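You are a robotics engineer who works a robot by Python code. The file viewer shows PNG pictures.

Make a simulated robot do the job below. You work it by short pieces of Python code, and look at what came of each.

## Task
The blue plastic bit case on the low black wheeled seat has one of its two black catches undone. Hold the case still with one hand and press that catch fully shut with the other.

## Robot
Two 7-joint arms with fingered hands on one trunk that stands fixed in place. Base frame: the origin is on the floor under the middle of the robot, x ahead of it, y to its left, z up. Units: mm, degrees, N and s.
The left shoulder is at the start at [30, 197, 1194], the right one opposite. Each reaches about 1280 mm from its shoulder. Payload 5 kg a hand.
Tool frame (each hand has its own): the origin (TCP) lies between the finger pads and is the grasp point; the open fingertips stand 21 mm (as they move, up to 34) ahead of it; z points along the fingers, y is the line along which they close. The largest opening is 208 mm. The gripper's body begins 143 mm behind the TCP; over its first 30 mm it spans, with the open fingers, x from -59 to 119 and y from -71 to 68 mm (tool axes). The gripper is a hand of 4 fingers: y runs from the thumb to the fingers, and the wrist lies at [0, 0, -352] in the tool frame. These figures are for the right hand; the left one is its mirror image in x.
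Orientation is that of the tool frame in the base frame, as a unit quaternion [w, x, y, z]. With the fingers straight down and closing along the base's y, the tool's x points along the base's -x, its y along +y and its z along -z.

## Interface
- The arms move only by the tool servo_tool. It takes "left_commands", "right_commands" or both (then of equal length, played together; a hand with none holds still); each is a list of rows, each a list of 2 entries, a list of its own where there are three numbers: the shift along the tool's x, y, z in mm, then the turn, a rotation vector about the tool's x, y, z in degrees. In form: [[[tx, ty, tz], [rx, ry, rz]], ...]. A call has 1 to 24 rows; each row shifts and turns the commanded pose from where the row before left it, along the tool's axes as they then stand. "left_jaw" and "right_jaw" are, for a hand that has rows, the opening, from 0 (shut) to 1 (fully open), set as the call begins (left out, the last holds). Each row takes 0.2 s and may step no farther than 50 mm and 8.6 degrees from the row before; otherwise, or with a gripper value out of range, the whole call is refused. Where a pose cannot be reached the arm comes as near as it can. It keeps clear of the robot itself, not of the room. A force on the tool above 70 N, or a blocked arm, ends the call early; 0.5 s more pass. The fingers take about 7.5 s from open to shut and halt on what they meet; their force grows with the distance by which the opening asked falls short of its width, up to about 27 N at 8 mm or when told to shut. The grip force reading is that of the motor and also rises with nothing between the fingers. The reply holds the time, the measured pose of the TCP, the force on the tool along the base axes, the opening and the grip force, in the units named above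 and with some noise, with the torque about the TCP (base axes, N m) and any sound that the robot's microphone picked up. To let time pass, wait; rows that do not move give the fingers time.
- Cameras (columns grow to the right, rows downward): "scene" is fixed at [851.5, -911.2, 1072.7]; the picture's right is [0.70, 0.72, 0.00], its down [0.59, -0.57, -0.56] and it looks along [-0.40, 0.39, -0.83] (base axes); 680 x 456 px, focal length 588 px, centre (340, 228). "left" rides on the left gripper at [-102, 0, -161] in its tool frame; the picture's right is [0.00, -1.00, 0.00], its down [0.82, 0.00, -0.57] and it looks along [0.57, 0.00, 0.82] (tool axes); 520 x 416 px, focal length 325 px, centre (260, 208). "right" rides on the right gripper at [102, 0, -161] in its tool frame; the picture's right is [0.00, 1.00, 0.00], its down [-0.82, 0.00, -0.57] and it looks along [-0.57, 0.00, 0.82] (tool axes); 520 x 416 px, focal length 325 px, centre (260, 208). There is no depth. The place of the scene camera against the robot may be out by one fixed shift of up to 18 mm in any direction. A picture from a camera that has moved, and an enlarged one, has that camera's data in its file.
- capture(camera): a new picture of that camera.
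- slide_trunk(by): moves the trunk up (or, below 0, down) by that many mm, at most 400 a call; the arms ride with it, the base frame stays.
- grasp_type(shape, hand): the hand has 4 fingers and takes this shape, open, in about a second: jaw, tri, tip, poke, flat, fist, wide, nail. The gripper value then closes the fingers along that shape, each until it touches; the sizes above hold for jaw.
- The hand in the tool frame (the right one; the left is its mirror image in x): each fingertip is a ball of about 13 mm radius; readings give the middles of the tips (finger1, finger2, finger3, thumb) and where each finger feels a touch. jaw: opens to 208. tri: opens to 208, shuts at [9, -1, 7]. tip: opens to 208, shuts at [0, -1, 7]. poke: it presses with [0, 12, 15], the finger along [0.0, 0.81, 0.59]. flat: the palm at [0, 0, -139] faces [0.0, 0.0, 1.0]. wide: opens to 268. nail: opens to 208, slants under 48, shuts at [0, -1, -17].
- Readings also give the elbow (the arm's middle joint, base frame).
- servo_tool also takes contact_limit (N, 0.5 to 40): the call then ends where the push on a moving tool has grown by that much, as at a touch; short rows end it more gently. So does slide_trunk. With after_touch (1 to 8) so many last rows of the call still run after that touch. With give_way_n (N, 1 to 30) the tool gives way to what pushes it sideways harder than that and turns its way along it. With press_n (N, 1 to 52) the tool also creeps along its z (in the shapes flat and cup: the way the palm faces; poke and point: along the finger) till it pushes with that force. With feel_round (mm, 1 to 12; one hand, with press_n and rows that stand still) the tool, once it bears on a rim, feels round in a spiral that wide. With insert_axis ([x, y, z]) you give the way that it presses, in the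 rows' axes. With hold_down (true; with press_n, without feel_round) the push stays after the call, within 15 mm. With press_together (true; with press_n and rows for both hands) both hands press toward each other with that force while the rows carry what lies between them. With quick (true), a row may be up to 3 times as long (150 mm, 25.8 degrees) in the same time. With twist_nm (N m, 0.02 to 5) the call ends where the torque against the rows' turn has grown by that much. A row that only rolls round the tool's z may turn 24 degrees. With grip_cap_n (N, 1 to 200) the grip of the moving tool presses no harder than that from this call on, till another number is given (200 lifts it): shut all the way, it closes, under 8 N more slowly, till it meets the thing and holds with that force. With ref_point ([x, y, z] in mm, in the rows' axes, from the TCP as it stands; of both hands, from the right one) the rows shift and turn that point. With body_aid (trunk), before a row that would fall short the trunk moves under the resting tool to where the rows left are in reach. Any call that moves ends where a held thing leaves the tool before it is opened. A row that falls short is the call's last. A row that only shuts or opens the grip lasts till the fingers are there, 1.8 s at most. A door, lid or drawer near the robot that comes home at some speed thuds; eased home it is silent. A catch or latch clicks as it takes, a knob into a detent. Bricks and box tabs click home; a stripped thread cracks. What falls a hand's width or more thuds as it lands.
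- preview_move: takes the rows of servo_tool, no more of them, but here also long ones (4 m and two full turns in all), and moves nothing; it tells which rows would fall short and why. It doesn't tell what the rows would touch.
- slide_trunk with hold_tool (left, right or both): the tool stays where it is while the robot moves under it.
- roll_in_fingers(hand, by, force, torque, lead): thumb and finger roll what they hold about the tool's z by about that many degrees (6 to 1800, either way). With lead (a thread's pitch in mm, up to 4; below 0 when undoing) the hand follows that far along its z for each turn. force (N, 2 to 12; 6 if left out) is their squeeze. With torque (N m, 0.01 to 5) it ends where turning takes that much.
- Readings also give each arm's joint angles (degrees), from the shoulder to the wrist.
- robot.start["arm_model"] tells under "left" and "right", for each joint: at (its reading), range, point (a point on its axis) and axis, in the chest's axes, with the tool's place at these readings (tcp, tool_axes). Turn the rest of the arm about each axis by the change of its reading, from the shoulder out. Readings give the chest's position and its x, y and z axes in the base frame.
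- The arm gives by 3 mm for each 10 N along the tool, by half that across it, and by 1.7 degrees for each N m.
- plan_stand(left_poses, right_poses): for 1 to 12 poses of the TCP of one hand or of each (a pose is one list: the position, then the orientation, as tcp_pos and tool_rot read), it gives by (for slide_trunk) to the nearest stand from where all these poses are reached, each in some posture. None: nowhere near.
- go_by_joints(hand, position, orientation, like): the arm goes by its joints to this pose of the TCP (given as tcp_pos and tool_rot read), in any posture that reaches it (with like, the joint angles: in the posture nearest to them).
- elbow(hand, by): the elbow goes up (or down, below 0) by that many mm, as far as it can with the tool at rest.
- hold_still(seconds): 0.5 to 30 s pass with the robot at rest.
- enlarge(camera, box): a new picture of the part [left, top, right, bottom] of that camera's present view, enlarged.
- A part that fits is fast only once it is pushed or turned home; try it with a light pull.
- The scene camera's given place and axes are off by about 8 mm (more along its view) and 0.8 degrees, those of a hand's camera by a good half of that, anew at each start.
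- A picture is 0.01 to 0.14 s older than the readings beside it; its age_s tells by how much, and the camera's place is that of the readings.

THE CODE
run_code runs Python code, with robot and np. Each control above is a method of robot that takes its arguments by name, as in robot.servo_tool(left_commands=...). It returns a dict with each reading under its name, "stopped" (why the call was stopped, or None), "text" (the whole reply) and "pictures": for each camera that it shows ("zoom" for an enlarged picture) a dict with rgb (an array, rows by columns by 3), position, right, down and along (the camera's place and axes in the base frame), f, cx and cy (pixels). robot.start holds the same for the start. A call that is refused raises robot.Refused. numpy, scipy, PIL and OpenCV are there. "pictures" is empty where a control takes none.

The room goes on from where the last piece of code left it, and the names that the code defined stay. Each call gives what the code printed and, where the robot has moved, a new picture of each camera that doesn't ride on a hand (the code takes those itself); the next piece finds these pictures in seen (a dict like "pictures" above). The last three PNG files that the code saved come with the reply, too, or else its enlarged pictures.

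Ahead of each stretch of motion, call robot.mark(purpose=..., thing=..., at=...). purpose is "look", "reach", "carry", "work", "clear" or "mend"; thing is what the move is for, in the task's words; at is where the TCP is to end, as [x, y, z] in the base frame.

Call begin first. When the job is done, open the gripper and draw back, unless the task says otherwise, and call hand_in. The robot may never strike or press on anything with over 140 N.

Request:
begin()

```text
The code runs in /workdir/runs/start0.
time: 0.0
left_tcp_pos: [546.4, -83.0, 431.1]
left_tool_rot: [0.0, 0.0, 1.0, 0.0]
left_wrist_force: [0.6, 0.1, -0.5]
left_ft_torque: [-0.01, 0.0, 0.0]
left_width: 207.7
left_gripper_force: 0.0
left_shape: jaw
left_fingertips: [[-37.1, 116.8, 8.2], [0.6, 116.6, 8.4], [36.6, 116.7, 7.4], [0.2, -119.6, 6.5]]
left_joint angles: [-6.8, 89.6, 7.1, 90.1, 95.5, -27.0, 1.4]
left_elbow: [504.5, 123.0, 1177.7]
right_tcp_pos: [208.1, -732.1, 454.6]
right_tool_rot: [0.0, 0.0, 1.0, 0.0]
right_wrist_force: [0.7, 0.9, 0.5]
right_ft_torque: [0.04, 0.01, -0.01]
right_width: 207.9
right_gripper_force: 0.0
right_shape: jaw
right_fingertips: [[36.2, 116.2, 9.0], [0.5, 116.1, 7.8], [-37.1, 115.8, 9.1], [-0.2, -119.5, 6.5]]
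right_joint angles: [52.0, 64.9, -31.0, 96.0, -99.4, -18.7, -48.7]
right_elbow: [288.7, -599.4, 1228.4]
trunk travel left (down, up): [-46.0, 444.0]
chest position: [3.7, -3.5, 1192.3]
chest axes: [[1.0, -0.0002, -0.0032], [0.0002, 1.0, 0.0029], [0.0032, -0.0029, 1.0]]
at 0 s; pictures: scene
```

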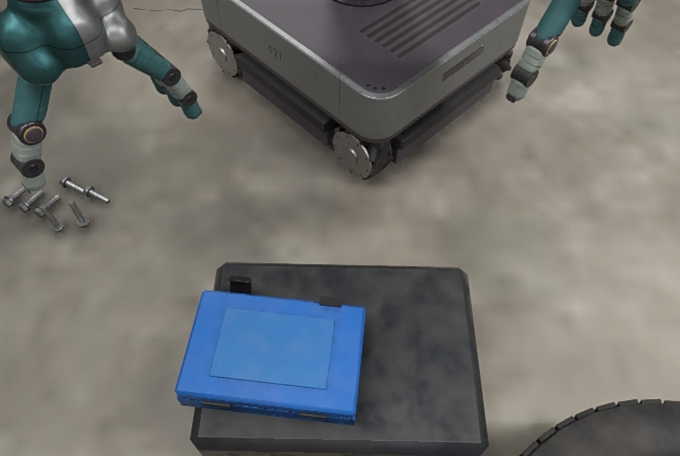

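```python
import numpy as np
from PIL import Image
print(robot.start.keys())
for k,v in robot.start.items():
    if k not in ('pictures','text'): print(k,v)
p=robot.start['pictures']['scene']
print({k:v for k,v in p.items() if k!='rgb'})
z=robot.enlarge(camera='scene',box=[160,250,400,440])
print({k:(v if k!='rgb' else v.shape) for k,v in z['pictures']['zoom'].items()})
Image.fromarray(z['pictures']['zoom']['rgb']).save('z0.png')
for c in ('left','right'):
    r=robot.capture(camera=c)
    Image.fromarray(r['pictures'][c]['rgb']).save(c+'0.png')
```

```text
dict_keys(['stopped', 'text', 'time', 'left_tcp_pos', 'left_tool_rot', 'left_wrist_force', 'left_ft_torque', 'left_width', 'left_gripper_force', 'left_shape', 'left_fingertips', 'left_joint angles', 'left_elbow', 'right_tcp_pos', 'right_tool_rot', 'right_wrist_force', 'right_ft_torque', 'right_width', 'right_gripper_force', 'right_shape', 'right_fingertips', 'right_joint angles', 'right_elbow', 'trunk travel left (down, up)', 'chest position', 'chest axes', 'pictures', 'arm_model'])
stopped None
time 0.0
left_tcp_pos [546.4, -83.0, 431.1]
left_tool_rot [0.0, 0.0, 1.0, 0.0]
left_wrist_force [0.6, 0.1, -0.5]
left_ft_torque [-0.01, 0.0, 0.0]
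left_width 207.7
left_gripper_force 0.0
left_shape jaw
left_fingertips [[-37.1, 116.8, 8.2], [0.6, 116.6, 8.4], [36.6, 116.7, 7.4], [0.2, -119.6, 6.5]]
left_joint angles [-6.8, 89.6, 7.1, 90.1, 95.5, -27.0, 1.4]
left_elbow [504.5, 123.0, 1177.7]
right_tcp_pos [208.1, -732.1, 454.6]
right_tool_rot [0.0, 0.0, 1.0, 0.0]
right_wrist_force [0.7, 0.9, 0.5]
right_ft_torque [0.04, 0.01, -0.01]
right_width 207.9
right_gripper_force 0.0
right_shape jaw
right_fingertips [[36.2, 116.2, 9.0], [0.5, 116.1, 7.8], [-37.1, 115.8, 9.1], [-0.2, -119.5, 6.5]]
right_joint angles [52.0, 64.9, -31.0, 96.0, -99.4, -18.7, -48.7]
right_elbow [288.7, -599.4, 1228.4]
trunk travel left (down, up) [-46.0, 444.0]
chest position [3.7, -3.5, 1192.3]
chest axes [[1.0, -0.0002, -0.0032], [0.0002, 1.0, 0.0029], [0.0032, -0.0029, 1.0]]
arm_model {'left': {'at': [-6.77, 89.55, 7.1, 90.1, 95.5, -27.04, 1.36], 'range': [[-129.0, 129.0], [-84.0, 118.0], [-147.0, 147.0], [2.0, 147.0], [-164.0, 164.0], [-115.0, 115.0], [-172.0, 172.0]], 'point': [[26.7, 138.8, -165.8], [26.1, 200.3, 1.2], [168.6, 184.8, 8.6], [500.9, 128.9, -12.5], [542.9, 59.4, -135.9], [541.2, -78.4, -402.7], [541.6, -78.8, -472.7]], 'axis': [[-0.003, 0.3456, 0.9384], [0.1191, 0.9318, -0.3428], [-0.9928, 0.108, -0.0513], [0.1195, 0.8818, -0.4562], [0.0057, 0.4589, 0.8885], [-0.9997, 0.0238, -0.0059], [-0.0058, 0.005, 1.0]], 'slides': [False, False, False, False, False, False, False], 'tcp': [543.3, -80.2, -754.8], 'tool_axes': [[-1.0, 0.0, -0.0058], [0.0, 1.0, -0.005], [0.0058, -0.005, -1.0]]}, 'right': {'at': [52.02, 64.89, -30.96, 96.0, -99.36, -18.7, -48.72], 'range': [[-129.0, 129.0], [-84.0, 118.0], [-147.0, 147.0], [2.0, 147.0], [-164.0, 164.0], [-115.0, 115.0], [-172.0, 172.0]], 'point': [[26.7, -132.9, -165.0], [26.1, -193.4, 2.4], [106.0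, -310.4, 25.1], [284.8, -596.6, 37.7], [274.6, -663.5, -93.7], [203.8, -728.5, -378.2], [204.2, -728.8, -448.2]], 'axis': [[0.003, 0.3402, -0.9404], [0.7875, 0.5787, 0.2119], [0.5568, -0.8155, 0.1581], [0.8113, 0.493, -0.3144], [-0.2357, -0.2164, -0.9475], [-0.6599, 0.7513, -0.0074], [0.0055, -0.0051, -1.0]], 'slides': [False, False, False, False, False, False, False], 'tcp': [205.7, -730.3, -730.3], 'tool_axes': [[-1.0, -0.0003, -0.0055], [-0.0003, 1.0, -0.0051], [0.0055, -0.0051, -1.0]]}}
{'position': array([ 851.5, -911.2, 1072.7]), 'right': array([0.6962, 0.7178, 0.    ]), 'down': array([ 0.5928, -0.5749, -0.564 ]), 'along': array([-0.4049,  0.3927, -0.8258]), 'f': 587.6, 'cx': 340.0, 'cy': 228.0, 'age_s': 0.04}
{'position': array([ 851.5, -911.2, 1072.7]), 'right': array([0.6962, 0.7178, 0.    ]), 'down': array([ 0.5928, -0.5749, -0.564 ]), 'along': array([-0.4049,  0.3927, -0.8258]), 'f': 1410.2, 'cx': 484.0, 'cy': -52.8, 'age_s': 0.04, 'rgb': (456, 680, 3)}
at 0 s; pictures: z0.png, left0.png, right0.png
```

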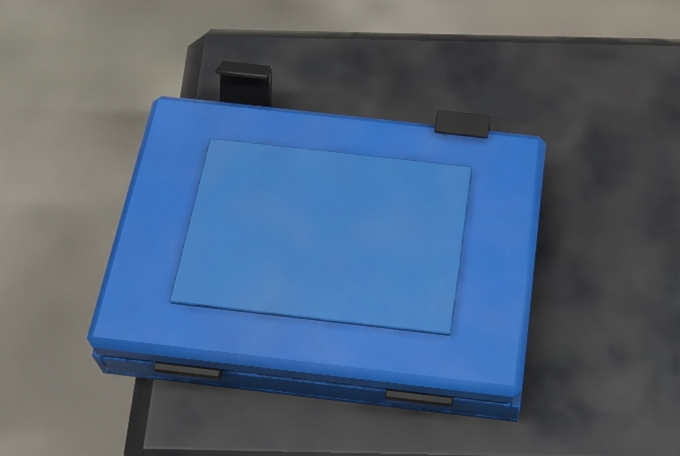

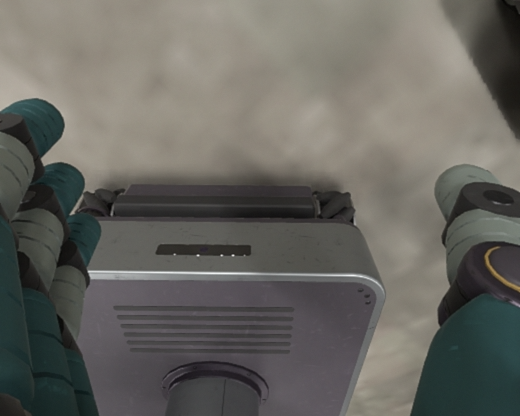

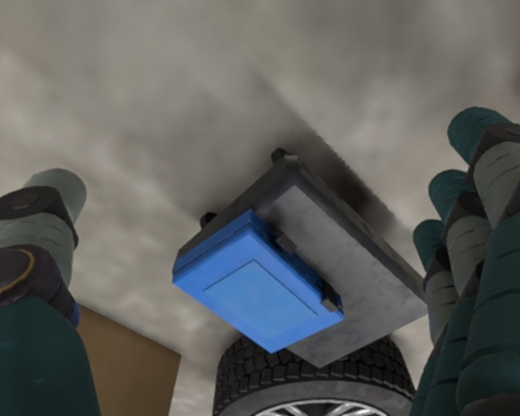

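```python
def zoom(cam,box,name):
    z=robot.enlarge(camera=cam,box=box)['pictures']['zoom']
    Image.fromarray(z['rgb']).save(name)
    print(name,{k:(v if k!='rgb' else v.shape) for k,v in z.items()})
    return z
zs0=z['pictures']['zoom']
zr0=zoom('right',[160,195,360,355],'zr0.png')
zs1=zoom('scene',[190,255,290,322],'zs1.png')
zr1=zoom('right',[245,200,325,264],'zr1.png')
```

```text
zr0.png {'position': array([ 107.9, -734.3,  615.6]), 'right': array([0.0059, 1.    , 0.0014]), 'down': array([ 0.8205, -0.0056,  0.5717]), 'along': array([ 0.5717, -0.0022, -0.8205]), 'f': 844.0, 'cx': 260.0, 'cy': 33.8, 'age_s': 0.045, 'rgb': (416, 520, 3)}
zs1.png {'position': array([ 851.5, -911.2, 1072.7]), 'right': array([0.6962, 0.7178, 0.    ]), 'down': array([ 0.5928, -0.5749, -0.564 ]), 'along': array([-0.4049,  0.3927, -0.8258]), 'f': 3995.5, 'cx': 1020.0, 'cy': -183.4, 'age_s': 0.04, 'rgb': (456, 680, 3)}
zr1.png {'position': array([ 107.9, -734.3,  615.6]), 'right': array([0.0059, 1.    , 0.0014]), 'down': array([ 0.8205, -0.0056,  0.5717]), 'along': array([ 0.5717, -0.0022, -0.8205]), 'f': 2110.1, 'cx': 97.5, 'cy': 52.0, 'age_s': 0.045, 'rgb': (416, 520, 3)}
at 0 s; pictures: zr0.png, zs1.png, zr1.png
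```

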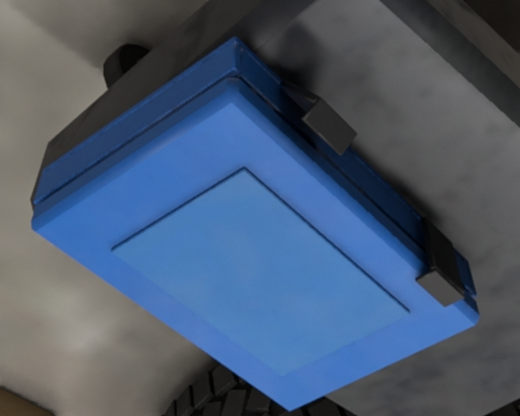

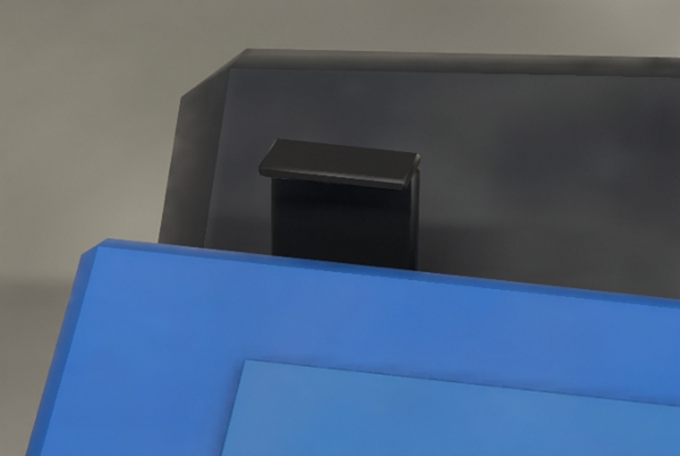

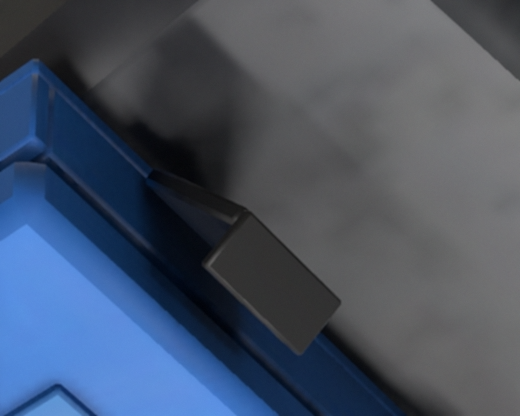

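```python
np.set_printoptions(precision=1,suppress=True)
def ray(p,uv):
    d=np.array(p['along'])+np.array(p['right'])*(uv[0]-p['cx'])/p['f']+np.array(p['down'])*(uv[1]-p['cy'])/p['f']
    return np.array(p['position'],float),d/np.linalg.norm(d)
def tri(*obs):
    A=np.zeros((3,3));b=np.zeros(3);rs=[]
    for p,uv in obs:
        o,d=ray(p,uv);M=np.eye(3)-np.outer(d,d);A+=M;b+=M@o;rs.append((o,M))
    x=np.linalg.solve(A,b)
    return x,[round(float(np.linalg.norm(M@(x-o))),1) for o,M in rs]
def proj(p,x):
    v=np.array(x)-p['position'];zz=v@p['along']
    return np.array([p['cx']+p['f']*(v@p['right'])/zz,p['cy']+p['f']*(v@p['down'])/zz])
def onz(p,uv,z):
    o,d=ray(p,uv);return o+d*(z-o[2])/d[2]
P={}
for n,a,b in [('A',(210,139),(246,168)),('B',(471,167),(410,311)),('C',(450,333),(281,376)),('D',(171,302),(112,249)),
 ('sOL',(437,111),(435,267)),('sOR',(491,116),(464,297)),('sIR',(488,135),(446,307)),('sIL',(435,130),(416,279))]:
    P[n],e=tri((zs0,a),(zr0,b));print(n,P[n],e)
for n,a,b in [('oOL',(278,139),(247,210)),('oOR',(419,153),(341,301)),('oIR',(405,184),(301,354)),('oIL',(260,170),(204,264))]:
    P[n],e=tri((zs1,a),(zr1,b));print(n,P[n],e)
zs2=zoom('scene',[290,275,390,342],'zs2.png')
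zr2=zoom('right',[295,265,365,321],'zr2.png')
zr3=zoom('right',[160,130,440,380],'zr3.png')
```

```text
A [ 441.8 -749.3  267.1] [5.7, 5.7]
B [ 569.9 -644.1  267. ] [5.4, 5.4]
C [ 638.9 -727.2  268.7] [5.0, 5.0]
D [ 510.7 -832.1  266. ] [5.2, 5.2]
sOL [ 526.3 -632.7  267.3] [5.3, 5.3]
sOR [ 553.5 -611.2  268.9] [5.0, 5.0]
sIR [ 562.2 -622.1  269.8] [5.3, 5.3]
sIL [ 536.  -643.6  268.7] [5.1, 5.1]
oOL [ 397.3 -707.6  258.9] [4.6, 4.6]
oOR [ 423.2 -686.   259.4] [4.9, 4.9]
oIR [ 431.6 -695.4  267.4] [5.2, 5.2]
oIL [ 405.6 -717.3  267.1] [4.9, 4.9]
zs2.png {'position': array([ 851.5, -911.2, 1072.7]), 'right': array([0.7, 0.7, 0. ]), 'down': array([ 0.6, -0.6, -0.6]), 'along': array([-0.4,  0.4, -0.8]), 'f': 3995.5, 'cx': 340.0, 'cy': -319.4, 'age_s': 0.04, 'rgb': (456, 680, 3)}
zr2.png {'position': array([ 107.9, -734.3,  615.6]), 'right': array([0., 1., 0.]), 'down': array([ 0.8, -0. ,  0.6]), 'along': array([ 0.6, -0. , -0.8]), 'f': 2411.5, 'cx': -260.0, 'cy': -423.4, 'age_s': 0.045, 'rgb': (416, 520, 3)}
zr3.png {'position': array([ 107.9, -734.3,  615.6]), 'right': array([0., 1., 0.]), 'down': array([ 0.8, -0. ,  0.6]), 'along': array([ 0.6, -0. , -0.8]), 'f': 540.2, 'cx': 193.4, 'cy': 129.8, 'age_s': 0.045, 'rgb': (416, 520, 3)}
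at 0 s; pictures: zs2.png, zr2.png, zr3.png
```

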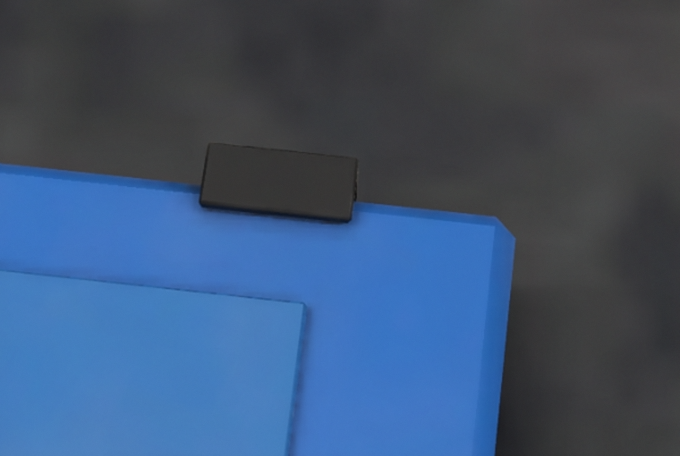

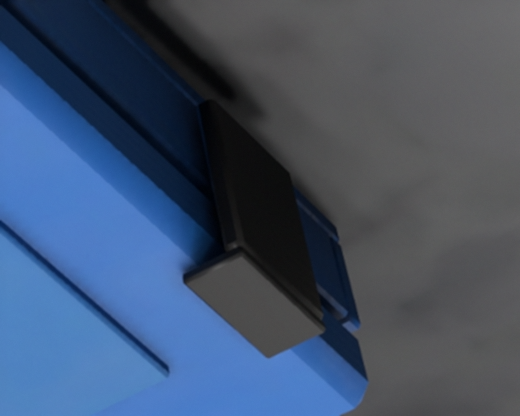

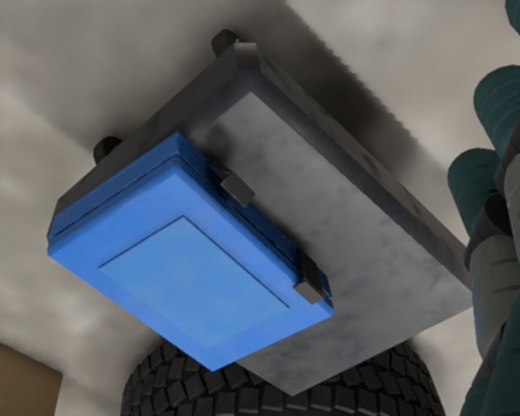

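```python
from scipy.spatial.transform import Rotation as Rot
def q2R(q): return Rot.from_quat([q[1],q[2],q[3],q[0]]).as_matrix()
def R2q(R):
    q=Rot.from_matrix(R).as_quat(); return [float(q[3]),float(q[0]),float(q[1]),float(q[2])]
def frame(z,yhint):
    z=np.array(z,float);z/=np.linalg.norm(z);y=np.array(yhint,float);y=y-z*(y@z);y/=np.linalg.norm(y)
    return np.column_stack([np.cross(y,z),y,z])
S=np.array([30,197,1148.])
for tgt in ([570,-610,285],[418,-706,255]):
    d=np.array(tgt)-S;L=np.linalg.norm(d);d/=L
    print('target',tgt,L)
    for r in (1200,1240,1260,1270,1280,1290,1300,1320):
        R=frame(d,[0,0,1])
        res=robot.plan_stand(left_poses=[list(map(float,S+d*r))+R2q(R)])
        print(r,res['text'])
zs3=zoom('scene',[0,60,240,220],'zs3.png')
zs4=zoom('scene',[470,0,650,120],'zs4.png')
zs5=zoom('scene',[200,0,530,220],'zs5.png')
```

```text
target [570, -610, 285] 1299.083523103884
1200 by: None
1240 by: None
1260 by: None
1270 by: None
1280 by: None
1290 by: None
1300 by: None
1320 by: None
target [418, -706, 255] 1327.9314741356197
1200 by: None
1240 by: None
1260 by: None
1270 by: None
1280 by: None
1290 by: None
1300 by: None
1320 by: None
zs3.png {'position': array([ 851.5, -911.2, 1072.7]), 'right': array([0.7, 0.7, 0. ]), 'down': array([ 0.6, -0.6, -0.6]), 'along': array([-0.4,  0.4, -0.8]), 'f': 1664.8, 'cx': 963.3, 'cy': 477.3, 'age_s': 0.04, 'rgb': (456, 680, 3)}
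zs4.png {'position': array([ 851.5, -911.2, 1072.7]), 'right': array([0.7, 0.7, 0. ]), 'down': array([ 0.6, -0.6, -0.6]), 'along': array([-0.4,  0.4, -0.8]), 'f': 2219.7, 'cx': -491.1, 'cy': 861.3, 'age_s': 0.04, 'rgb': (456, 680, 3)}
zs5.png {'position': array([ 851.5, -911.2, 1072.7]), 'right': array([0.7, 0.7, 0. ]), 'down': array([ 0.6, -0.6, -0.6]), 'along': array([-0.4,  0.4, -0.8]), 'f': 1210.8, 'cx': 288.5, 'cy': 469.8, 'age_s': 0.04, 'rgb': (456, 680, 3)}
at 0 s; pictures: scene, zs3.png, zs4.png, zs5.png
```

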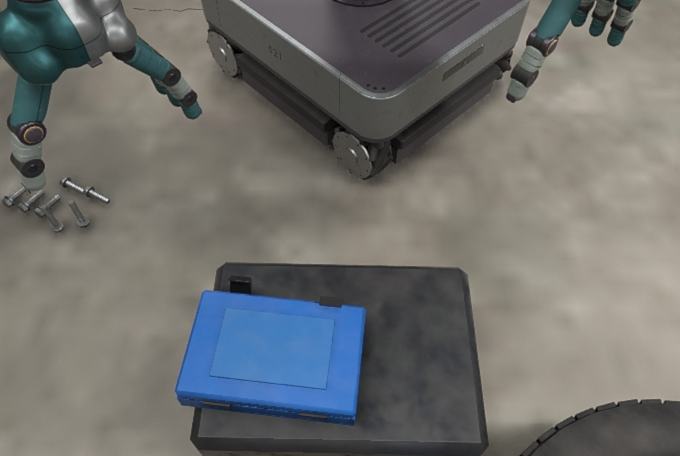

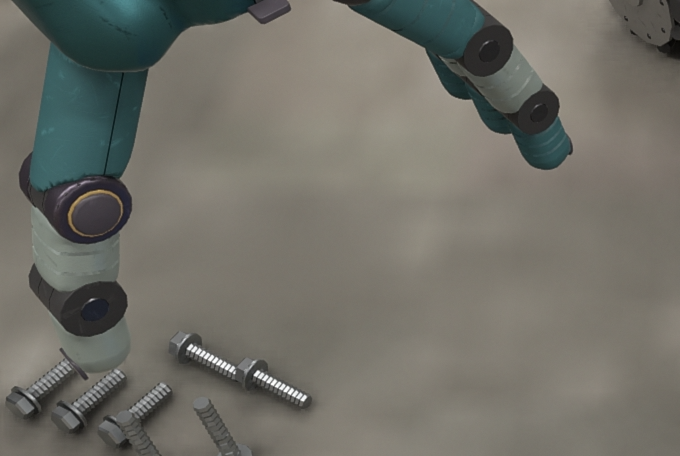

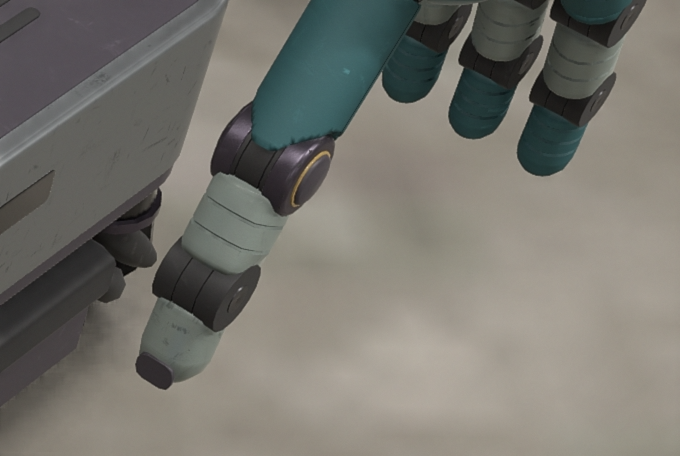

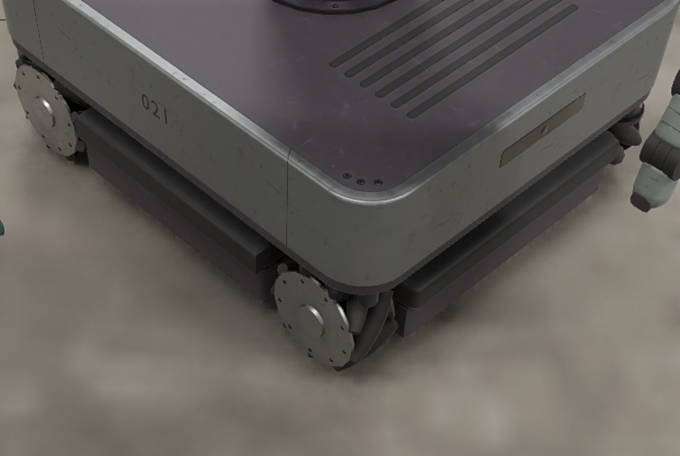

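```python
AM=robot.start['arm_model']
CH=np.array(robot.start['chest position']);CA=np.array(robot.start['chest axes']).T
def fk(hand,q,ch=None,ca=None,pts=False):
    ch=CH if ch is None else ch; ca=CA if ca is None else ca
    m=AM[hand];R=np.eye(3);t=np.zeros(3);J=[]
    for i in range(7):
        a=np.array(m['axis'][i]);a=a/np.linalg.norm(a);p=np.array(m['point'][i])
        J.append(ch+ca@(R@p+t))
        Ri=Rot.from_rotvec(a*np.radians(q[i]-m['at'][i])).as_matrix()
        t=R@(p-Ri@p)+t;R=R@Ri
    pos=ch+ca@(R@np.array(m['tcp'])+t);Rt=ca@R@np.array(m['tool_axes']).T
    return (pos,Rt,J) if pts else (pos,Rt)
for h in ('left','right'):
    print(fk(h,AM[h]['at']))
def rows_to(p0,R0,p1,R1,n=None,step=45,astep=8):
    p0=np.array(p0,float);p1=np.array(p1,float)
    rv=Rot.from_matrix(R0.T@R1).as_rotvec()
    if n is None: n=int(max(1,np.ceil(np.linalg.norm(p1-p0)/step),np.ceil(np.degrees(np.linalg.norm(rv))/astep)))
    rows=[];R=R0.copy();dR=Rot.from_rotvec(rv/n).as_matrix()
    for i in range(n):
        rows.append([list(map(float,R.T@(p1-p0)/n)),list(map(float,np.degrees(rv/n)))]);R=R@dR
    return rows
st=robot.start
pL=np.array(st['left_tcp_pos']);RL=q2R(st['left_tool_rot']);pR=np.array(st['right_tcp_pos']);RR=q2R(st['right_tool_rot'])
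tgt=np.array([570,-610,285+46.]);d=tgt-np.array([30,197,1194]);d/=np.linalg.norm(d)
for yh in ([0,1,0],[1,0,0],[-1,0,0]):
    R=frame(d,yh)
    r=robot.preview_move(left_commands=rows_to(pL,RL,tgt,R,n=20))
    print(yh,r['text'])
print(r.keys())
```

```text
(array([544.6, -81.6, 435.5]), array([[-1.,  0.,  0.],
       [ 0.,  1., -0.],
       [-0., -0., -1.]]))
(array([ 206.9, -731.7,  459.2]), array([[-1., -0.,  0.],
       [-0.,  1., -0.],
       [-0., -0., -1.]]))
[0, 1, 0] left hand would fall short: row 16, 17, 18, 19, 20 (row 16: joint 2 at its end (1 is at the shoulder); short by 18.0 mm and 2.0 degrees; no clear posture reaches the last pose from here; with body_aid the robot looks for a place from which the rows are in reach)
left fingertips at the last pose, as now bent (base frame): [[642.0, -523.0, 286.0], [611.0, -523.0, 266.0], [579.0, -523.0, 247.0], [532.0, -707.0, 393.0]]
[1, 0, 0] left hand would fall short: row 16, 17, 18, 19, 20 (row 16: joint 2 at its end (1 is at the shoulder); short by 26.0 mm and 4.0 degrees; no clear posture reaches the last pose from here; with body_aid the robot looks for a place from which the rows are in reach)
left fingertips at the last pose, as now bent (base frame): [[679.0, -608.0, 389.0], [679.0, -581.0, 364.0], [679.0, -554.0, 338.0], [463.0, -647.0, 293.0]]
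[-1, 0, 0] left hand would fall short: row 16, 17, 18, 19, 20 (row 16: joint 2 at its end (1 is at the shoulder); short by 18.0 mm and 4.0 degrees; no clear posture reaches the last pose from here; with body_aid the robot looks for a place from which the rows are in reach)
left fingertips at the last pose, as now bent (base frame): [[466.0, -621.0, 268.0], [466.0, -648.0, 293.0], [466.0, -675.0, 318.0], [681.0, -579.0, 366.0]]
dict_keys(['stopped', 'text', 'left hand would fall short', 'left fingertips at the last pose, as now bent (base frame)', 'pictures'])
at 0 s; pictures: scene
```

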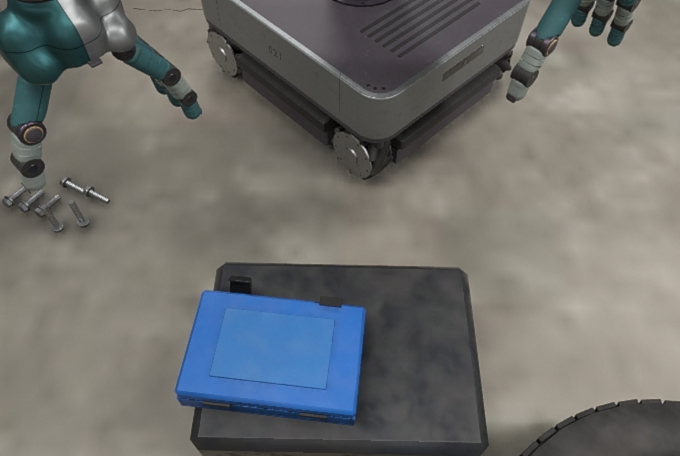

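```python
from scipy.optimize import minimize, least_squares
CHlow=CH+np.array([0,0,-46.])
def near(hand,tgt,tip,ch=CHlow,margin=0,tries=6):
    rg=np.array(AM[hand]['range'])+np.array([margin,-margin]);best=None
    rs=np.random.RandomState(0)
    for k in range(tries):
        q0=np.clip(np.array(AM[hand]['at'])+rs.randn(7)*(0 if k==0 else 50),rg[:,0]+1,rg[:,1]-1)
        def f(q):
            p,R=fk(hand,q,ch);return p+R@tip-tgt
        s=least_squares(f,q0,bounds=(rg[:,0],rg[:,1]),max_nfev=200)
        if best is None or s.cost<best.cost: best=s
    return best.x,best.fun,np.linalg.norm(best.fun)
for tgt in ([585,-608,280],[418,-706,255],[540,-738,280]):
    for tip in ([0,0,0],[37,117,8]):
        print(tgt,tip,near('left',np.array(tgt),np.array(tip),tries=3))
for h,p0,R0,zz in (('left',pL,RL,zs4),('right',pR,RR,zs3)):
    for t in st[h+'_fingertips']:
        print(h,proj(zz,p0+R0@np.array(t)))
sc=st['pictures']['scene']
for n,a,b in [('seatFL',(224,265),(251,92)),('seatFR',(463,272),(473,307)),('seatBR',(481,443),(293,395))]:
    print(n,tri((sc,a),(zr3,b)))
```

```text
[585, -608, 280] [0, 0, 0] (array([ -39.5,  118. ,    0. ,   46.6,    0.2,   -5.6, -133.5]), array([-25.3,  49. ,  73.3]), np.float64(91.73915095613025))
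[585, -608, 280] [37, 117, 8] (array([-39.5, 118. ,   0. ,  46.6,  41.8,  14.3, -29.1]), array([-17.5,  33.9,  50.7]), np.float64(63.42280112045806))
[418, -706, 255] [0, 0, 0] (array([-54.4, 118. ,   0. ,  51. ,   0.2,  -5.6, 170.3]), array([-21.4,  70.4, 105.5]), np.float64(128.6100339549477))
[418, -706, 255] [37, 117, 8] (array([-54.4, 118. ,   0. ,  51. ,  99. ,  18.9, -34.9]), array([-16.7,  54.9,  82.3]), np.float64(100.29302097189024))
[540, -738, 280] [0, 0, 0] (array([-48.7, 118. ,   0. ,  44.6,   0.4,  -5.6, -53.7]), array([-39.4,  90.4, 116.8]), np.float64(152.8835539307398))
[540, -738, 280] [37, 117, 8] (array([-48.7, 118. ,   0. ,  44.6,  50.3,  14.8, -30.9]), array([-32.1,  73.7,  95.2]), np.float64(124.56702506277435))
left [583.  128.1]
left [510.2  91.4]
left [443.9  55. ]
left [210.2 333.5]
right [485.   76.3]
right [522.9 107.6]
right [564.9 145.5]
right [120.1 345.6]
seatFL (array([ 347.5, -691. ,  213.2]), [5.7, 5.7])
seatFR (array([ 638.8, -414.3,  216.5]), [3.3, 3.3])
seatBR (array([ 834. , -607.7,  211.6]), [7.3, 7.3])
at 0 s; pictures: none, as the robot has not moved
```

```python
za=zoom('scene',[165,365,275,456],'za.png')
zb=zoom('scene',[285,370,395,444],'zb.png')
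zc=zoom('right',[165,195,275,295],'zc.png')
```

```text
za.png {'position': array([ 851.5, -911.2, 1072.7]), 'right': array([0.7, 0.7, 0. ]), 'down': array([ 0.6, -0.6, -0.6]), 'along': array([-0.4,  0.4, -0.8]), 'f': 2944.3, 'cx': 941.3, 'cy': -686.5, 'age_s': 0.04, 'rgb': (456, 680, 3)}
zb.png {'position': array([ 851.5, -911.2, 1072.7]), 'right': array([0.7, 0.7, 0. ]), 'down': array([ 0.6, -0.6, -0.6]), 'along': array([-0.4,  0.4, -0.8]), 'f': 3620.7, 'cx': 340.0, 'cy': -875.0, 'age_s': 0.04, 'rgb': (456, 680, 3)}
zc.png {'position': array([ 107.9, -734.3,  615.6]), 'right': array([0., 1., 0.]), 'down': array([ 0.8, -0. ,  0.6]), 'along': array([ 0.6, -0. , -0.8]), 'f': 1350.5, 'cx': 426.4, 'cy': 54.1, 'age_s': 0.045, 'rgb': (416, 520, 3)}
at 0 s; pictures: za.png, zb.png, zc.png
```

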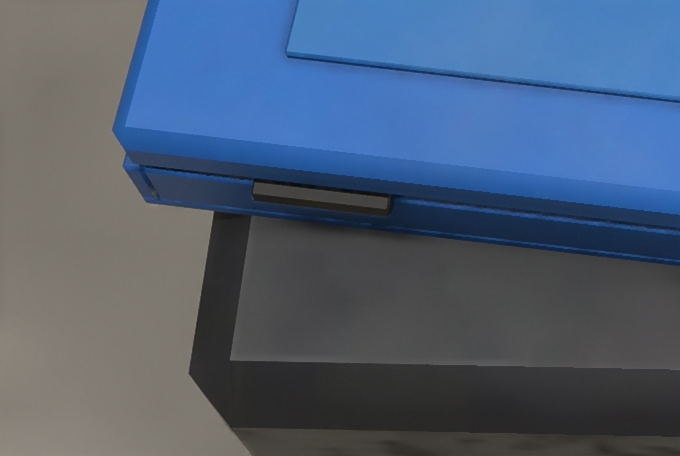

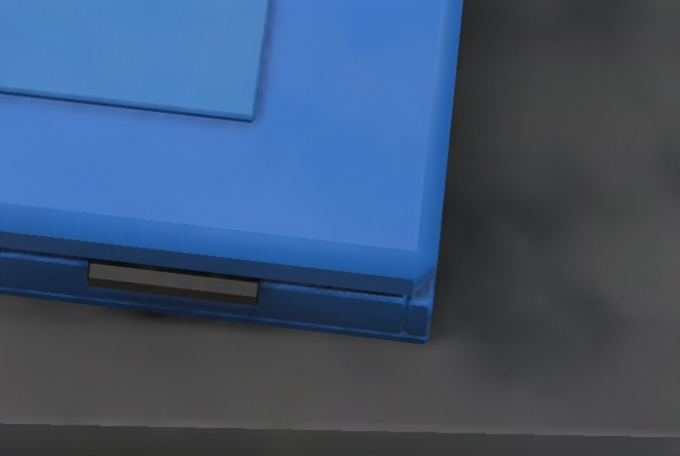

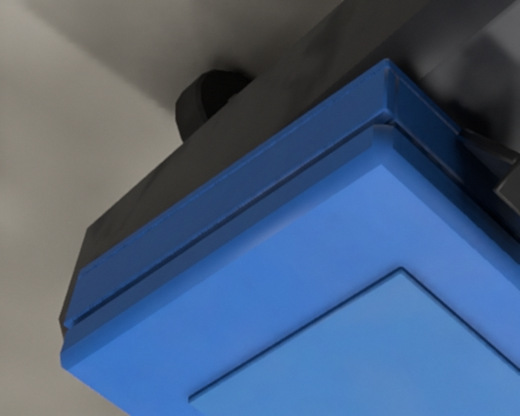

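```python
zd=zoom('left',[130,200,400,416],'zd.png')
ze=zoom('scene',[345,0,505,107],'ze.png')
zf=zoom('right',[250,135,340,207],'zf.png')
```

```text
zd.png {'position': array([648.6, -81.4, 592.1]), 'right': array([ 0., -1.,  0.]), 'down': array([-0.8, -0. ,  0.6]), 'along': array([-0.6, -0. , -0.8]), 'f': 625.2, 'cx': 250.4, 'cy': 15.4, 'age_s': 0.023, 'rgb': (416, 520, 3)}
ze.png {'position': array([ 851.5, -911.2, 1072.7]), 'right': array([0.7, 0.7, 0. ]), 'down': array([ 0.6, -0.6, -0.6]), 'along': array([-0.4,  0.4, -0.8]), 'f': 2497.2, 'cx': -21.2, 'cy': 969.0, 'age_s': 0.04, 'rgb': (456, 680, 3)}
zf.png {'position': array([ 107.9, -734.3,  615.6]), 'right': array([0., 1., 0.]), 'down': array([ 0.8, -0. ,  0.6]), 'along': array([ 0.6, -0. , -0.8]), 'f': 1875.6, 'cx': 57.8, 'cy': 421.8, 'age_s': 0.045, 'rgb': (416, 520, 3)}
at 0 s; pictures: zd.png, ze.png, zf.png
```

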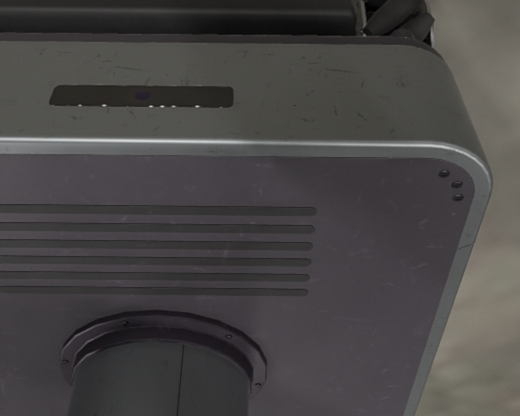

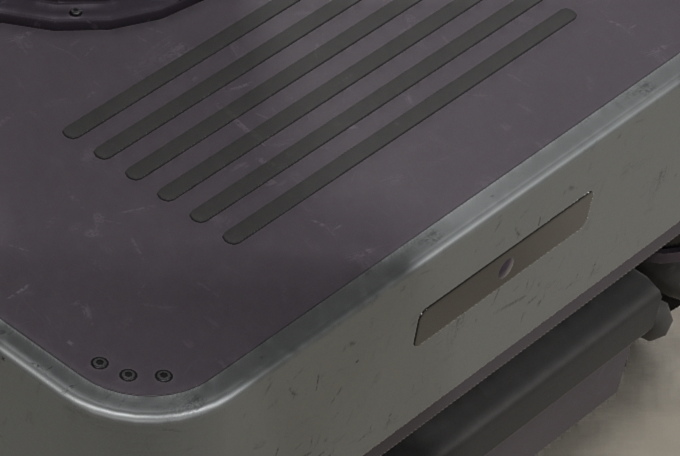

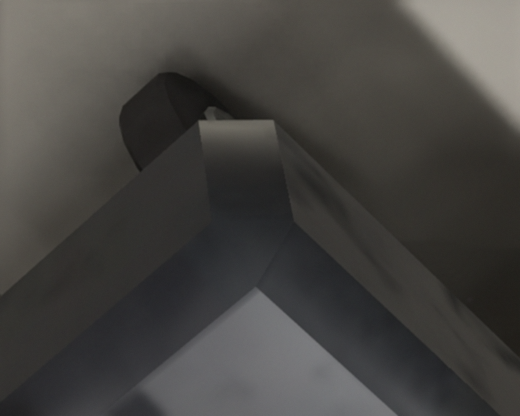

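```python
def corr(p,c):
    R=Rot.from_rotvec(np.radians(c[3:])).as_matrix()
    q=dict(p);q['position']=np.array(p['position'])+c[:3]
    for k in ('right','down','along'): q[k]=R@np.array(p[k])
    return q
names=dict(cx=540,cy=-738,yaw=39.4,pa=83,pb=54,pz=267,la=115,lb=78,lz=265,ba=118,bb=82,sx=590,sy=-650,syaw=44,sa=200,sb=140,sz=213,
  s1x=300,s1y=-230,s2x=290,s2y=-240,s3x=280,s3y=-245,bz=280,ex=330,ez=220,g1x=250,g6x=150,gy=120)
keys=list(names)
def cpt(v,u_,n_,z_,pre='c'):
    a=np.radians(v['yaw'] if pre=='c' else v['syaw']);c=np.array([v[pre+'x'],v[pre+'y']])
    xy=c+u_*np.array([np.cos(a),np.sin(a)])+n_*np.array([-np.sin(a),np.cos(a)]);return np.array([xy[0],xy[1],z_])
def resid(x,show=False):
    cs,cr,cl=x[:6],x[6:12],x[12:18];v=dict(zip(keys,x[18:]));out=[]
    def ob(p,c,X,uv,s):
        e=(proj(corr(p,c),X)-uv);out.extend(e/s)
        if show: print(uv,e)
    pl=lambda i,j:cpt(v,i*v['pa'],j*v['pb'],v['pz']);li=lambda i,j:cpt(v,i*v['la'],j*v['lb'],v['lz'])
    bo=lambda i,j:cpt(v,i*v['ba'],j*v['bb'],v['sz']+0.5);se=lambda i,j:cpt(v,i*v['sa'],j*v['sb'],v['sz'],'s')
    for X,p,uv,s in [(pl(-1,1),zs1,(245,360),2),(pl(1,1),zs2,(305,303),2),(pl(1,-1),zb,(252,116),2),(pl(-1,-1),za,(286,52),2),
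        (li(-1,1),zs1,(100,246),3),(li(1,1),zs2,(495,226),3),(li(-1,-1),za,(127,126),3),(li(1,-1),zb,(417,249),3),
        (bo(-1,-1),za,(146,203),3),(bo(1,-1),zb,(429,343),3),(se(-1,1),zs1,(230,69),2),(se(-1,-1),za,(231,360),2),(se(1,1),sc,(463,272),1.5),(se(1,-1),sc,(481,443),1.5)]:
        ob(p,cs,X,uv,s)
    for X,p,uv,s in [(pl(-1,1),zc,(401,270),1.5),(pl(1,1),zr2,(167,375),3),(pl(1,-1),zr0,(281,376),1.5),(pl(-1,-1),zc,(189,401),1.5),
        (li(-1,1),zc,(382,166),2),(li(1,1),zr2,(352,403),5),(bo(-1,1),zc,(388,58),2),(se(-1,1),zf,(257,288),2),(se(1,-1),zr3,(293,395),2)]:
        ob(p,cr,X,uv,s)
    for X,a,b in [((v['s1x'],v['s1y'],v['bz']),(444,173),(164,375)),((v['s2x'],v['s2y'],v['bz']),(457,184),(128,374)),((v['s3x'],v['s3y'],v['bz']),(458,197),(99,362)),
        ((v['ex'],0,v['ez']),(143,96),(505,268)),((v['g1x'],-v['gy'],v['bz']),(313,211),(232,237)),((v['g6x'],-v['gy'],v['bz']),(304,292),(72,131))]:
        ob(zd,cl,np.array(X),a,1.2);ob(ze,cs,np.array(X),b,2.5)
    ob(ze,cs,np.array((v['g1x'],v['gy'],v['bz'])),(567,15),2.5)
    for t,uv in [((-37,117,8),(546,148)),((0,117,8),(476,111)),((37,117,8),(409,75)),((0,-119,6),(178,350))]: ob(zs4,cs,pL+RL@np.array(t),uv,6)
    for t,uv in [((-37,117,8),(544,143)),((0,-119,6),(97,342))]: ob(zs3,cs,pR+RR@np.array(t),uv,4)
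    out.extend(cs/np.array([10,10,10,.6,.6,.6]));out.extend(cr/np.array([3,3,3,.35,.35,.35]));out.extend(cl/np.array([3,3,3,.35,.35,.35]))
    return np.array(out)
s=least_squares(resid,np.r_[np.zeros(18),list(names.values())])
resid(s.x,True);cov=np.linalg.inv(s.jac.T@s.jac);sd=np.sqrt(np.diag(cov))
np.set_printoptions(precision=2,suppress=True)
CS,CR,CL=s.x[:6],s.x[6:12],s.x[12:18];V=dict(zip(keys,s.x[18:]))
print(s.cost,CS,CR,CL)
for k,e in zip(keys,sd[18:]): print(k,round(V[k],1),round(e,1))
a=np.radians(V['yaw']);U=np.array([np.cos(a),np.sin(a),0]);N=np.array([-np.sin(a),np.cos(a),0]);Z=np.array([0,0,1.]);C0=np.array([V['cx'],V['cy'],V['sz']])
RC0=np.column_stack([U,N,Z])
loc=lambda X:RC0.T@(np.array(X)-C0)
for n,a_,b_ in [('oOL',(278,139),(247,210)),('oOR',(419,153),(341,301)),('oIR',(405,184),(301,354)),('oIL',(260,170),(204,264))]:
    X,e=tri((corr(zs1,CS),a_),(corr(zr1,CR),b_));print(n,loc(X),e)
for n,a_,b_ in [('sOL',(208,143),(243,249)),('sOR',(358,158),(325,330)),('sIR',(351,217),(268,358)),('sIL',(200,202),(185,279))]:
    X,e=tri((corr(zs2,CS),a_),(corr(zr2,CR),b_));print(n,loc(X),e)
```

```text
(245, 360) [-0.2 -0.4]
(305, 303) [0.1 0.6]
(252, 116) [1.6 0.1]
(286, 52) [0.3 0.5]
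(100, 246) [-1.   0.7]
(495, 226) [-1.2 -0.4]
(127, 126) [-0.6 -0.2]
(417, 249) [-0.8  0.1]
(146, 203) [-0.3 -0.8]
(429, 343) [-1.5  0.1]
(230, 69) [0.8 0.1]
(231, 360) [-0.6 -0.3]
(463, 272) [-0.9 -1.7]
(481, 443) [ 1.2 -0.2]
(401, 270) [0.7 1.2]
(167, 375) [-0.2 -1.1]
(281, 376) [ 0.8 -1.2]
(189, 401) [-0.3  0.5]
(382, 166) [ 0.4 -0.8]
(352, 403) [-0.7  2.6]
(388, 58) [-0.3 -1. ]
(257, 288) [-0.5  0.1]
(293, 395) [-1.4  0.3]
(444, 173) [0.1 0.1]
(164, 375) [ 0.2 -0.2]
(457, 184) [-0.  -0.1]
(128, 374) [-0.1 -0.1]
(458, 197) [ 0.1 -0. ]
(99, 362) [ 0.2 -0.3]
(143, 96) [0.4 0.2]
(505, 268) [0.5 0.4]
(313, 211) [-1.   0.1]
(232, 237) [0.4 0.1]
(304, 292) [ 0.3 -0.3]
(72, 131) [-1.2  1. ]
(567, 15) [ 0.6 -1.1]
(546, 148) [-0.6  0.4]
(476, 111) [-0.1  0.5]
(409, 75) [-0.8  0.6]
(178, 350) [-0.8 -2.9]
(544, 143) [1.6 1.8]
(97, 342) [-0.  -0.4]
6.54979993934707 [ 4.81 -0.16  3.4   0.67 -0.38 -0.01] [ 0.59  1.14 -0.51 -0.12  0.19  0.1 ] [-0.85  0.44 -0.99  0.02 -0.07  0.  ]
cx 546.9 1.8
cy -732.0 1.5
yaw 39.5 0.2
pa 84.1 0.5
pb 54.1 0.3
pz 261.6 3.5
la 124.3 0.7
lb 79.5 0.5
lz 259.4 3.5
ba 129.1 0.8
bb 84.3 0.7
sx 598.6 1.8
sy -641.5 1.9
syaw 44.9 0.2
sa 205.0 1.3
sb 144.1 0.8
sz 204.3 3.8
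s1x 288.7 1.7
s1y -226.0 1.1
s2x 276.7 1.7
s2y -237.9 1.1
s3x 261.7 1.7
s3y -241.6 1.1
bz 278.3 1.9
ex 320.1 2.0
ez 230.3 2.3
g1x 244.4 1.8
g6x 133.8 2.2
gy 131.0 0.8
oOL [-91.96 115.82  47.88] [0.7, 0.7]
oOR [-57.81 116.1   48.31] [0.3, 0.3]
oIR [-57.38 103.29  56.59] [0.0, 0.0]
oIL [-91.88 102.86  56.27] [0.3, 0.3]
sOL [57.57 91.57 57.92] [0.4, 0.4]
sOR [92.03 91.25 58.72] [0.2, 0.2]
sIR [92.07 76.04 58.9 ] [0.1, 0.1]
sIL [57.7  76.27 58.12] [0.3, 0.3]
at 0 s; pictures: none, as the robot has not moved
```

```python
def onx(p,uv,x):
    o,d=ray(p,uv);return o+d*(x-o[0])/d[0]
for n,uv,dx in [('thPIP',(97,213),17),('thDIP',(94,308),15),('fPIP',(488,50),37+14),('fDIP',(538,112),37+13)]:
    print(n,RR.T@(onx(corr(zs3,CS),uv,pR[0]+dx)-pR))
for n,uv,dx in [('thPIP',(314,178),17),('thDIP',(238,297),15),('fPIP',(627,18),37+14),('fDIP',(600,99),37+13)]:
    print(n,RL.T@(onx(corr(zs4,CS),uv,pL[0]+dx)-pL))
# elbow locus of the left arm at joint2 = 116
def margin(t,L,j2=116):
    best=1e9
    for E in EL[j2]: best=min(best,np.linalg.norm(t-E))
    return 443.7+L-best
EL={j:[fk('left',[a,j,0,40,0,0,0],CHlow,pts=True)[2][3] for a in np.arange(-80,10,1.)] for j in (114,116,118)}
sa=np.radians(V['syaw']);US=np.array([np.cos(sa),np.sin(sa),0]);NS=np.array([-np.sin(sa),np.cos(sa),0]);SC=np.array([V['sx'],V['sy'],V['sz']])
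print('case in seat frame',(C0-SC)@US,(C0-SC)@NS)
for du,dn in [(130,85),(90,60),(60,50),(50,40),(30,30)]:
    c=SC+US*(V['sa']-du)+NS*(V['sb']-dn)
    for yaw in (39.5,20,0,-20):
        Rz=Rot.from_euler('z',yaw,degrees=True).as_matrix()
        t=c+Rz@np.array([-78,104,47])
        print(du,dn,c[:2],yaw,t,[round(margin(t,L),1) for L in (359,377,382)],round(margin(t,359,118),1))
zg=zoom('scene',[0,0,240,200],'zg.png')
zh=zoom('scene',[440,300,680,456],'zh.png')
```

```text
thPIP [-17.   -91.28 -75.61]
thDIP [ -15.   -113.42  -27.21]
fPIP [-51.    93.85 -79.28]
fDIP [-50.   111.29 -27.79]
thPIP [-17.   -85.58 -73.48]
thDIP [ -15.   -112.01  -26.84]
fPIP [-51.    93.68 -78.65]
fDIP [-50.   114.98 -26.91]
case in seat frame -100.4705958160152 -27.624174509513697
130 85 [ 610.08 -546.71] 39.5 [ 483.74 -516.07  251.34] [np.float64(-52.6), np.float64(-34.6), np.float64(-29.6)] -40.5
130 85 [ 610.08 -546.71] 20 [ 501.21 -475.66  251.34] [np.float64(-37.3), np.float64(-19.3), np.float64(-14.3)] -25.2
130 85 [ 610.08 -546.71] 0 [ 532.08 -442.71  251.34] [np.float64(-28.1), np.float64(-10.1), np.float64(-5.1)] -16.1
130 85 [ 610.08 -546.71] -20 [ 572.35 -422.3   251.34] [np.float64(-27.1), np.float64(-9.1), np.float64(-4.1)] -15.5
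90 60 [ 620.79 -500.77] 39.5 [ 494.45 -470.14  251.34] [np.float64(-33.9), np.float64(-15.9), np.float64(-10.9)] -21.6
90 60 [ 620.79 -500.77] 20 [ 511.92 -429.72  251.34] [np.float64(-19.2), np.float64(-1.2), np.float64(3.8)] -6.9
90 60 [ 620.79 -500.77] 0 [ 542.79 -396.77  251.34] [np.float64(-10.5), np.float64(7.5), np.float64(12.5)] 1.6
90 60 [ 620.79 -500.77] -20 [ 583.06 -376.37  251.34] [np.float64(-9.8), np.float64(8.2), np.float64(13.2)] 1.8
60 50 [ 635.   -472.52] 39.5 [ 508.66 -441.88  251.34] [np.float64(-23.9), np.float64(-5.9), np.float64(-0.9)] -11.6
60 50 [ 635.   -472.52] 20 [ 526.13 -401.47  251.34] [np.float64(-9.6), np.float64(8.4), np.float64(13.4)] 2.6
60 50 [ 635.   -472.52] 0 [ 557.   -368.52  251.34] [np.float64(-1.4), np.float64(16.6), np.float64(21.6)] 10.6
60 50 [ 635.   -472.52] -20 [ 597.27 -348.11  251.34] [np.float64(-1.3), np.float64(16.7), np.float64(21.7)] 10.3
50 40 [ 635.03 -458.38] 39.5 [ 508.69 -427.74  251.34] [np.float64(-17.9), np.float64(0.1), np.float64(5.1)] -5.6
50 40 [ 635.03 -458.38] 20 [ 526.16 -387.33  251.34] [np.float64(-3.8), np.float64(14.2), np.float64(19.2)] 8.5
50 40 [ 635.03 -458.38] 0 [ 557.03 -354.38  251.34] [np.float64(4.4), np.float64(22.4), np.float64(27.4)] 16.4
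50 40 [ 635.03 -458.38] -20 [ 597.3  -333.97  251.34] [np.float64(4.5), np.float64(22.5), np.float64(27.5)] 16.1
30 30 [ 642.15 -437.18] 39.5 [ 515.81 -406.55  251.34] [np.float64(-10.1), np.float64(7.9), np.float64(12.9)] 2.2
30 30 [ 642.15 -437.18] 20 [ 533.28 -366.13  251.34] [np.float64(3.7), np.float64(21.7), np.float64(26.7)] 16.0
30 30 [ 642.15 -437.18] 0 [ 564.15 -333.18  251.34] [np.float64(11.6), np.float64(29.6), np.float64(34.6)] 23.6
30 30 [ 642.15 -437.18] -20 [ 604.42 -312.77  251.34] [np.float64(11.3), np.float64(29.3), np.float64(34.3)] 22.9
zg.png {'position': array([ 851.5, -911.2, 1072.7]), 'right': array([0.7 , 0.72, 0.  ]), 'down': array([ 0.59, -0.57, -0.56]), 'along': array([-0.4 ,  0.39, -0.83]), 'f': 1339.7, 'cx': 775.2, 'cy': 519.8, 'age_s': 0.04, 'rgb': (456, 680, 3)}
zh.png {'position': array([ 851.5, -911.2, 1072.7]), 'right': array([0.7 , 0.72, 0.  ]), 'down': array([ 0.59, -0.57, -0.56]), 'along': array([-0.4 ,  0.39, -0.83]), 'f': 1664.8, 'cx': -283.3, 'cy': -190.0, 'age_s': 0.04, 'rgb': (456, 680, 3)}
at 0 s; pictures: zg.png, zh.png
```

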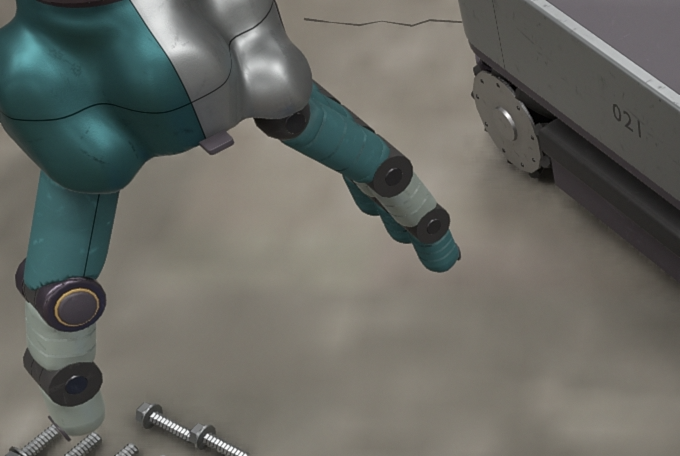

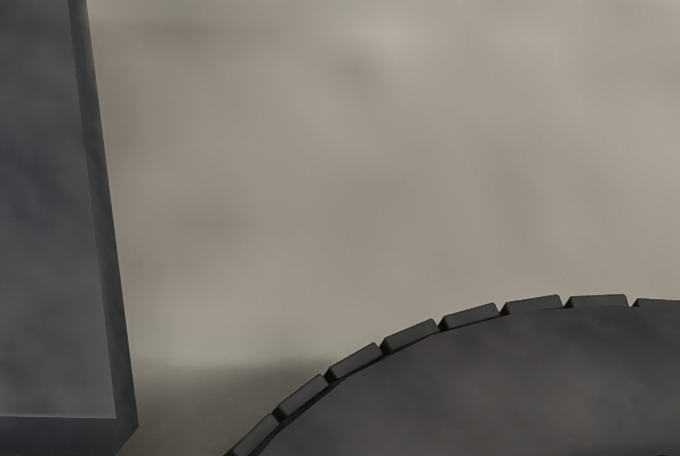

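```python
def Rz(a): return Rot.from_euler('z',a,degrees=True).as_matrix()
def Rax(ax,a): return Rot.from_rotvec(np.array(ax)/np.linalg.norm(ax)*np.radians(a)).as_matrix()
DOWN=q2R([0,0,1,0])
print('wheel',(onz(corr(zf,CR),(160,125),30)-SC)@np.column_stack([US,NS,Z]))
for zt in (200,400,600): print('tyre',zt,[onz(corr(sc,CS),uv,zt) for uv in ((520,455),(580,413),(660,400))])
up=np.array([0,0,46.])
for tilt in (0,2,3,4,6):
    Rg=Rax(U,-tilt)@RC0@DOWN
    pg=C0+np.array([0,0,40.])
    r=robot.preview_move(right_commands=rows_to(pR,RR,pg+up+[0,0,80],Rg,n=10)+rows_to(pg+up+[0,0,80],Rg,pg+up,Rg,n=4))
    print(tilt,Rg[:,2],r['text'].split('\n')[0],robot.plan_stand(right_poses=[list(map(float,pg))+R2q(Rg)])['text'])
TH=np.array([0,-119,6.])
for du,dn,yaw in [(60,50,10),(60,50,0),(50,40,10),(50,40,0),(40,30,0)]:
    c=SC+US*(V['sa']-du)+NS*(V['sb']-dn)
    t=c+Rz(yaw)@np.array([-78,104-15,50])
    for tx,ty in ((0,0),(-4,-10),(-8,-12)):
        R=Rax([1,0,0],tx)@Rax([0,1,0],ty)@Rz(yaw)@DOWN
        p=t-R@TH
        r=robot.preview_move(left_commands=rows_to(pL,RL,p+up+[0,60,-5],R,n=10)+rows_to(p+up+[0,60,-5],R,p+up,R,n=6))
        print(du,dn,yaw,tx,ty,R[:,2],r['text'].split('\n')[0][:130],robot.plan_stand(left_poses=[list(map(float,p))+R2q(R)])['text'])
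```

```text
wheel [-188.89  105.79 -174.34]
tyre 200 [array([ 893.74, -571.69,  200.  ]), array([ 920.34, -457.34,  200.  ]), array([ 994.03, -352.41,  200.  ])]
tyre 400 [array([ 885.2 , -649.24,  400.  ]), array([ 905.72, -560.99,  400.  ]), array([ 962.59, -480.01,  400.  ])]
tyre 600 [array([ 876.65, -726.78,  600.  ]), array([ 891.1 , -664.64,  600.  ]), array([ 931.15, -607.61,  600.  ])]
0 [ 0.  0. -1.] every row is in reach by: None
2 [ 0.02 -0.03 -1.  ] every row is in reach by: None
3 [ 0.03 -0.04 -1.  ] every row is in reach by: None
4 [ 0.04 -0.05 -1.  ] every row is in reach by: None
6 [ 0.07 -0.08 -0.99] every row is in reach by: None
60 50 10 0 0 [ 0.  0. -1.] every row is in reach by: None
60 50 10 -4 -10 [ 0.17 -0.07 -0.98] every row is in reach by: None
60 50 10 -8 -12 [ 0.21 -0.14 -0.97] every row is in reach by: None
60 50 0 0 0 [ 0.  0. -1.] every row is in reach by: None
60 50 0 -4 -10 [ 0.17 -0.07 -0.98] every row is in reach by: None
60 50 0 -8 -12 [ 0.21 -0.14 -0.97] every row is in reach by: None
50 40 10 0 0 [ 0.  0. -1.] every row is in reach by: None
50 40 10 -4 -10 [ 0.17 -0.07 -0.98] every row is in reach by: None
50 40 10 -8 -12 [ 0.21 -0.14 -0.97] every row is in reach by: None
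50 40 0 0 0 [ 0.  0. -1.] every row is in reach by: None
50 40 0 -4 -10 [ 0.17 -0.07 -0.98] every row is in reach by: None
50 40 0 -8 -12 [ 0.21 -0.14 -0.97] every row is in reach by: None
40 30 0 0 0 [ 0.  0. -1.] every row is in reach by: None
40 30 0 -4 -10 [ 0.17 -0.07 -0.98] every row is in reach by: None
40 30 0 -8 -12 [ 0.21 -0.14 -0.97] every row is in reach by: None
at 0 s; pictures: scene
```

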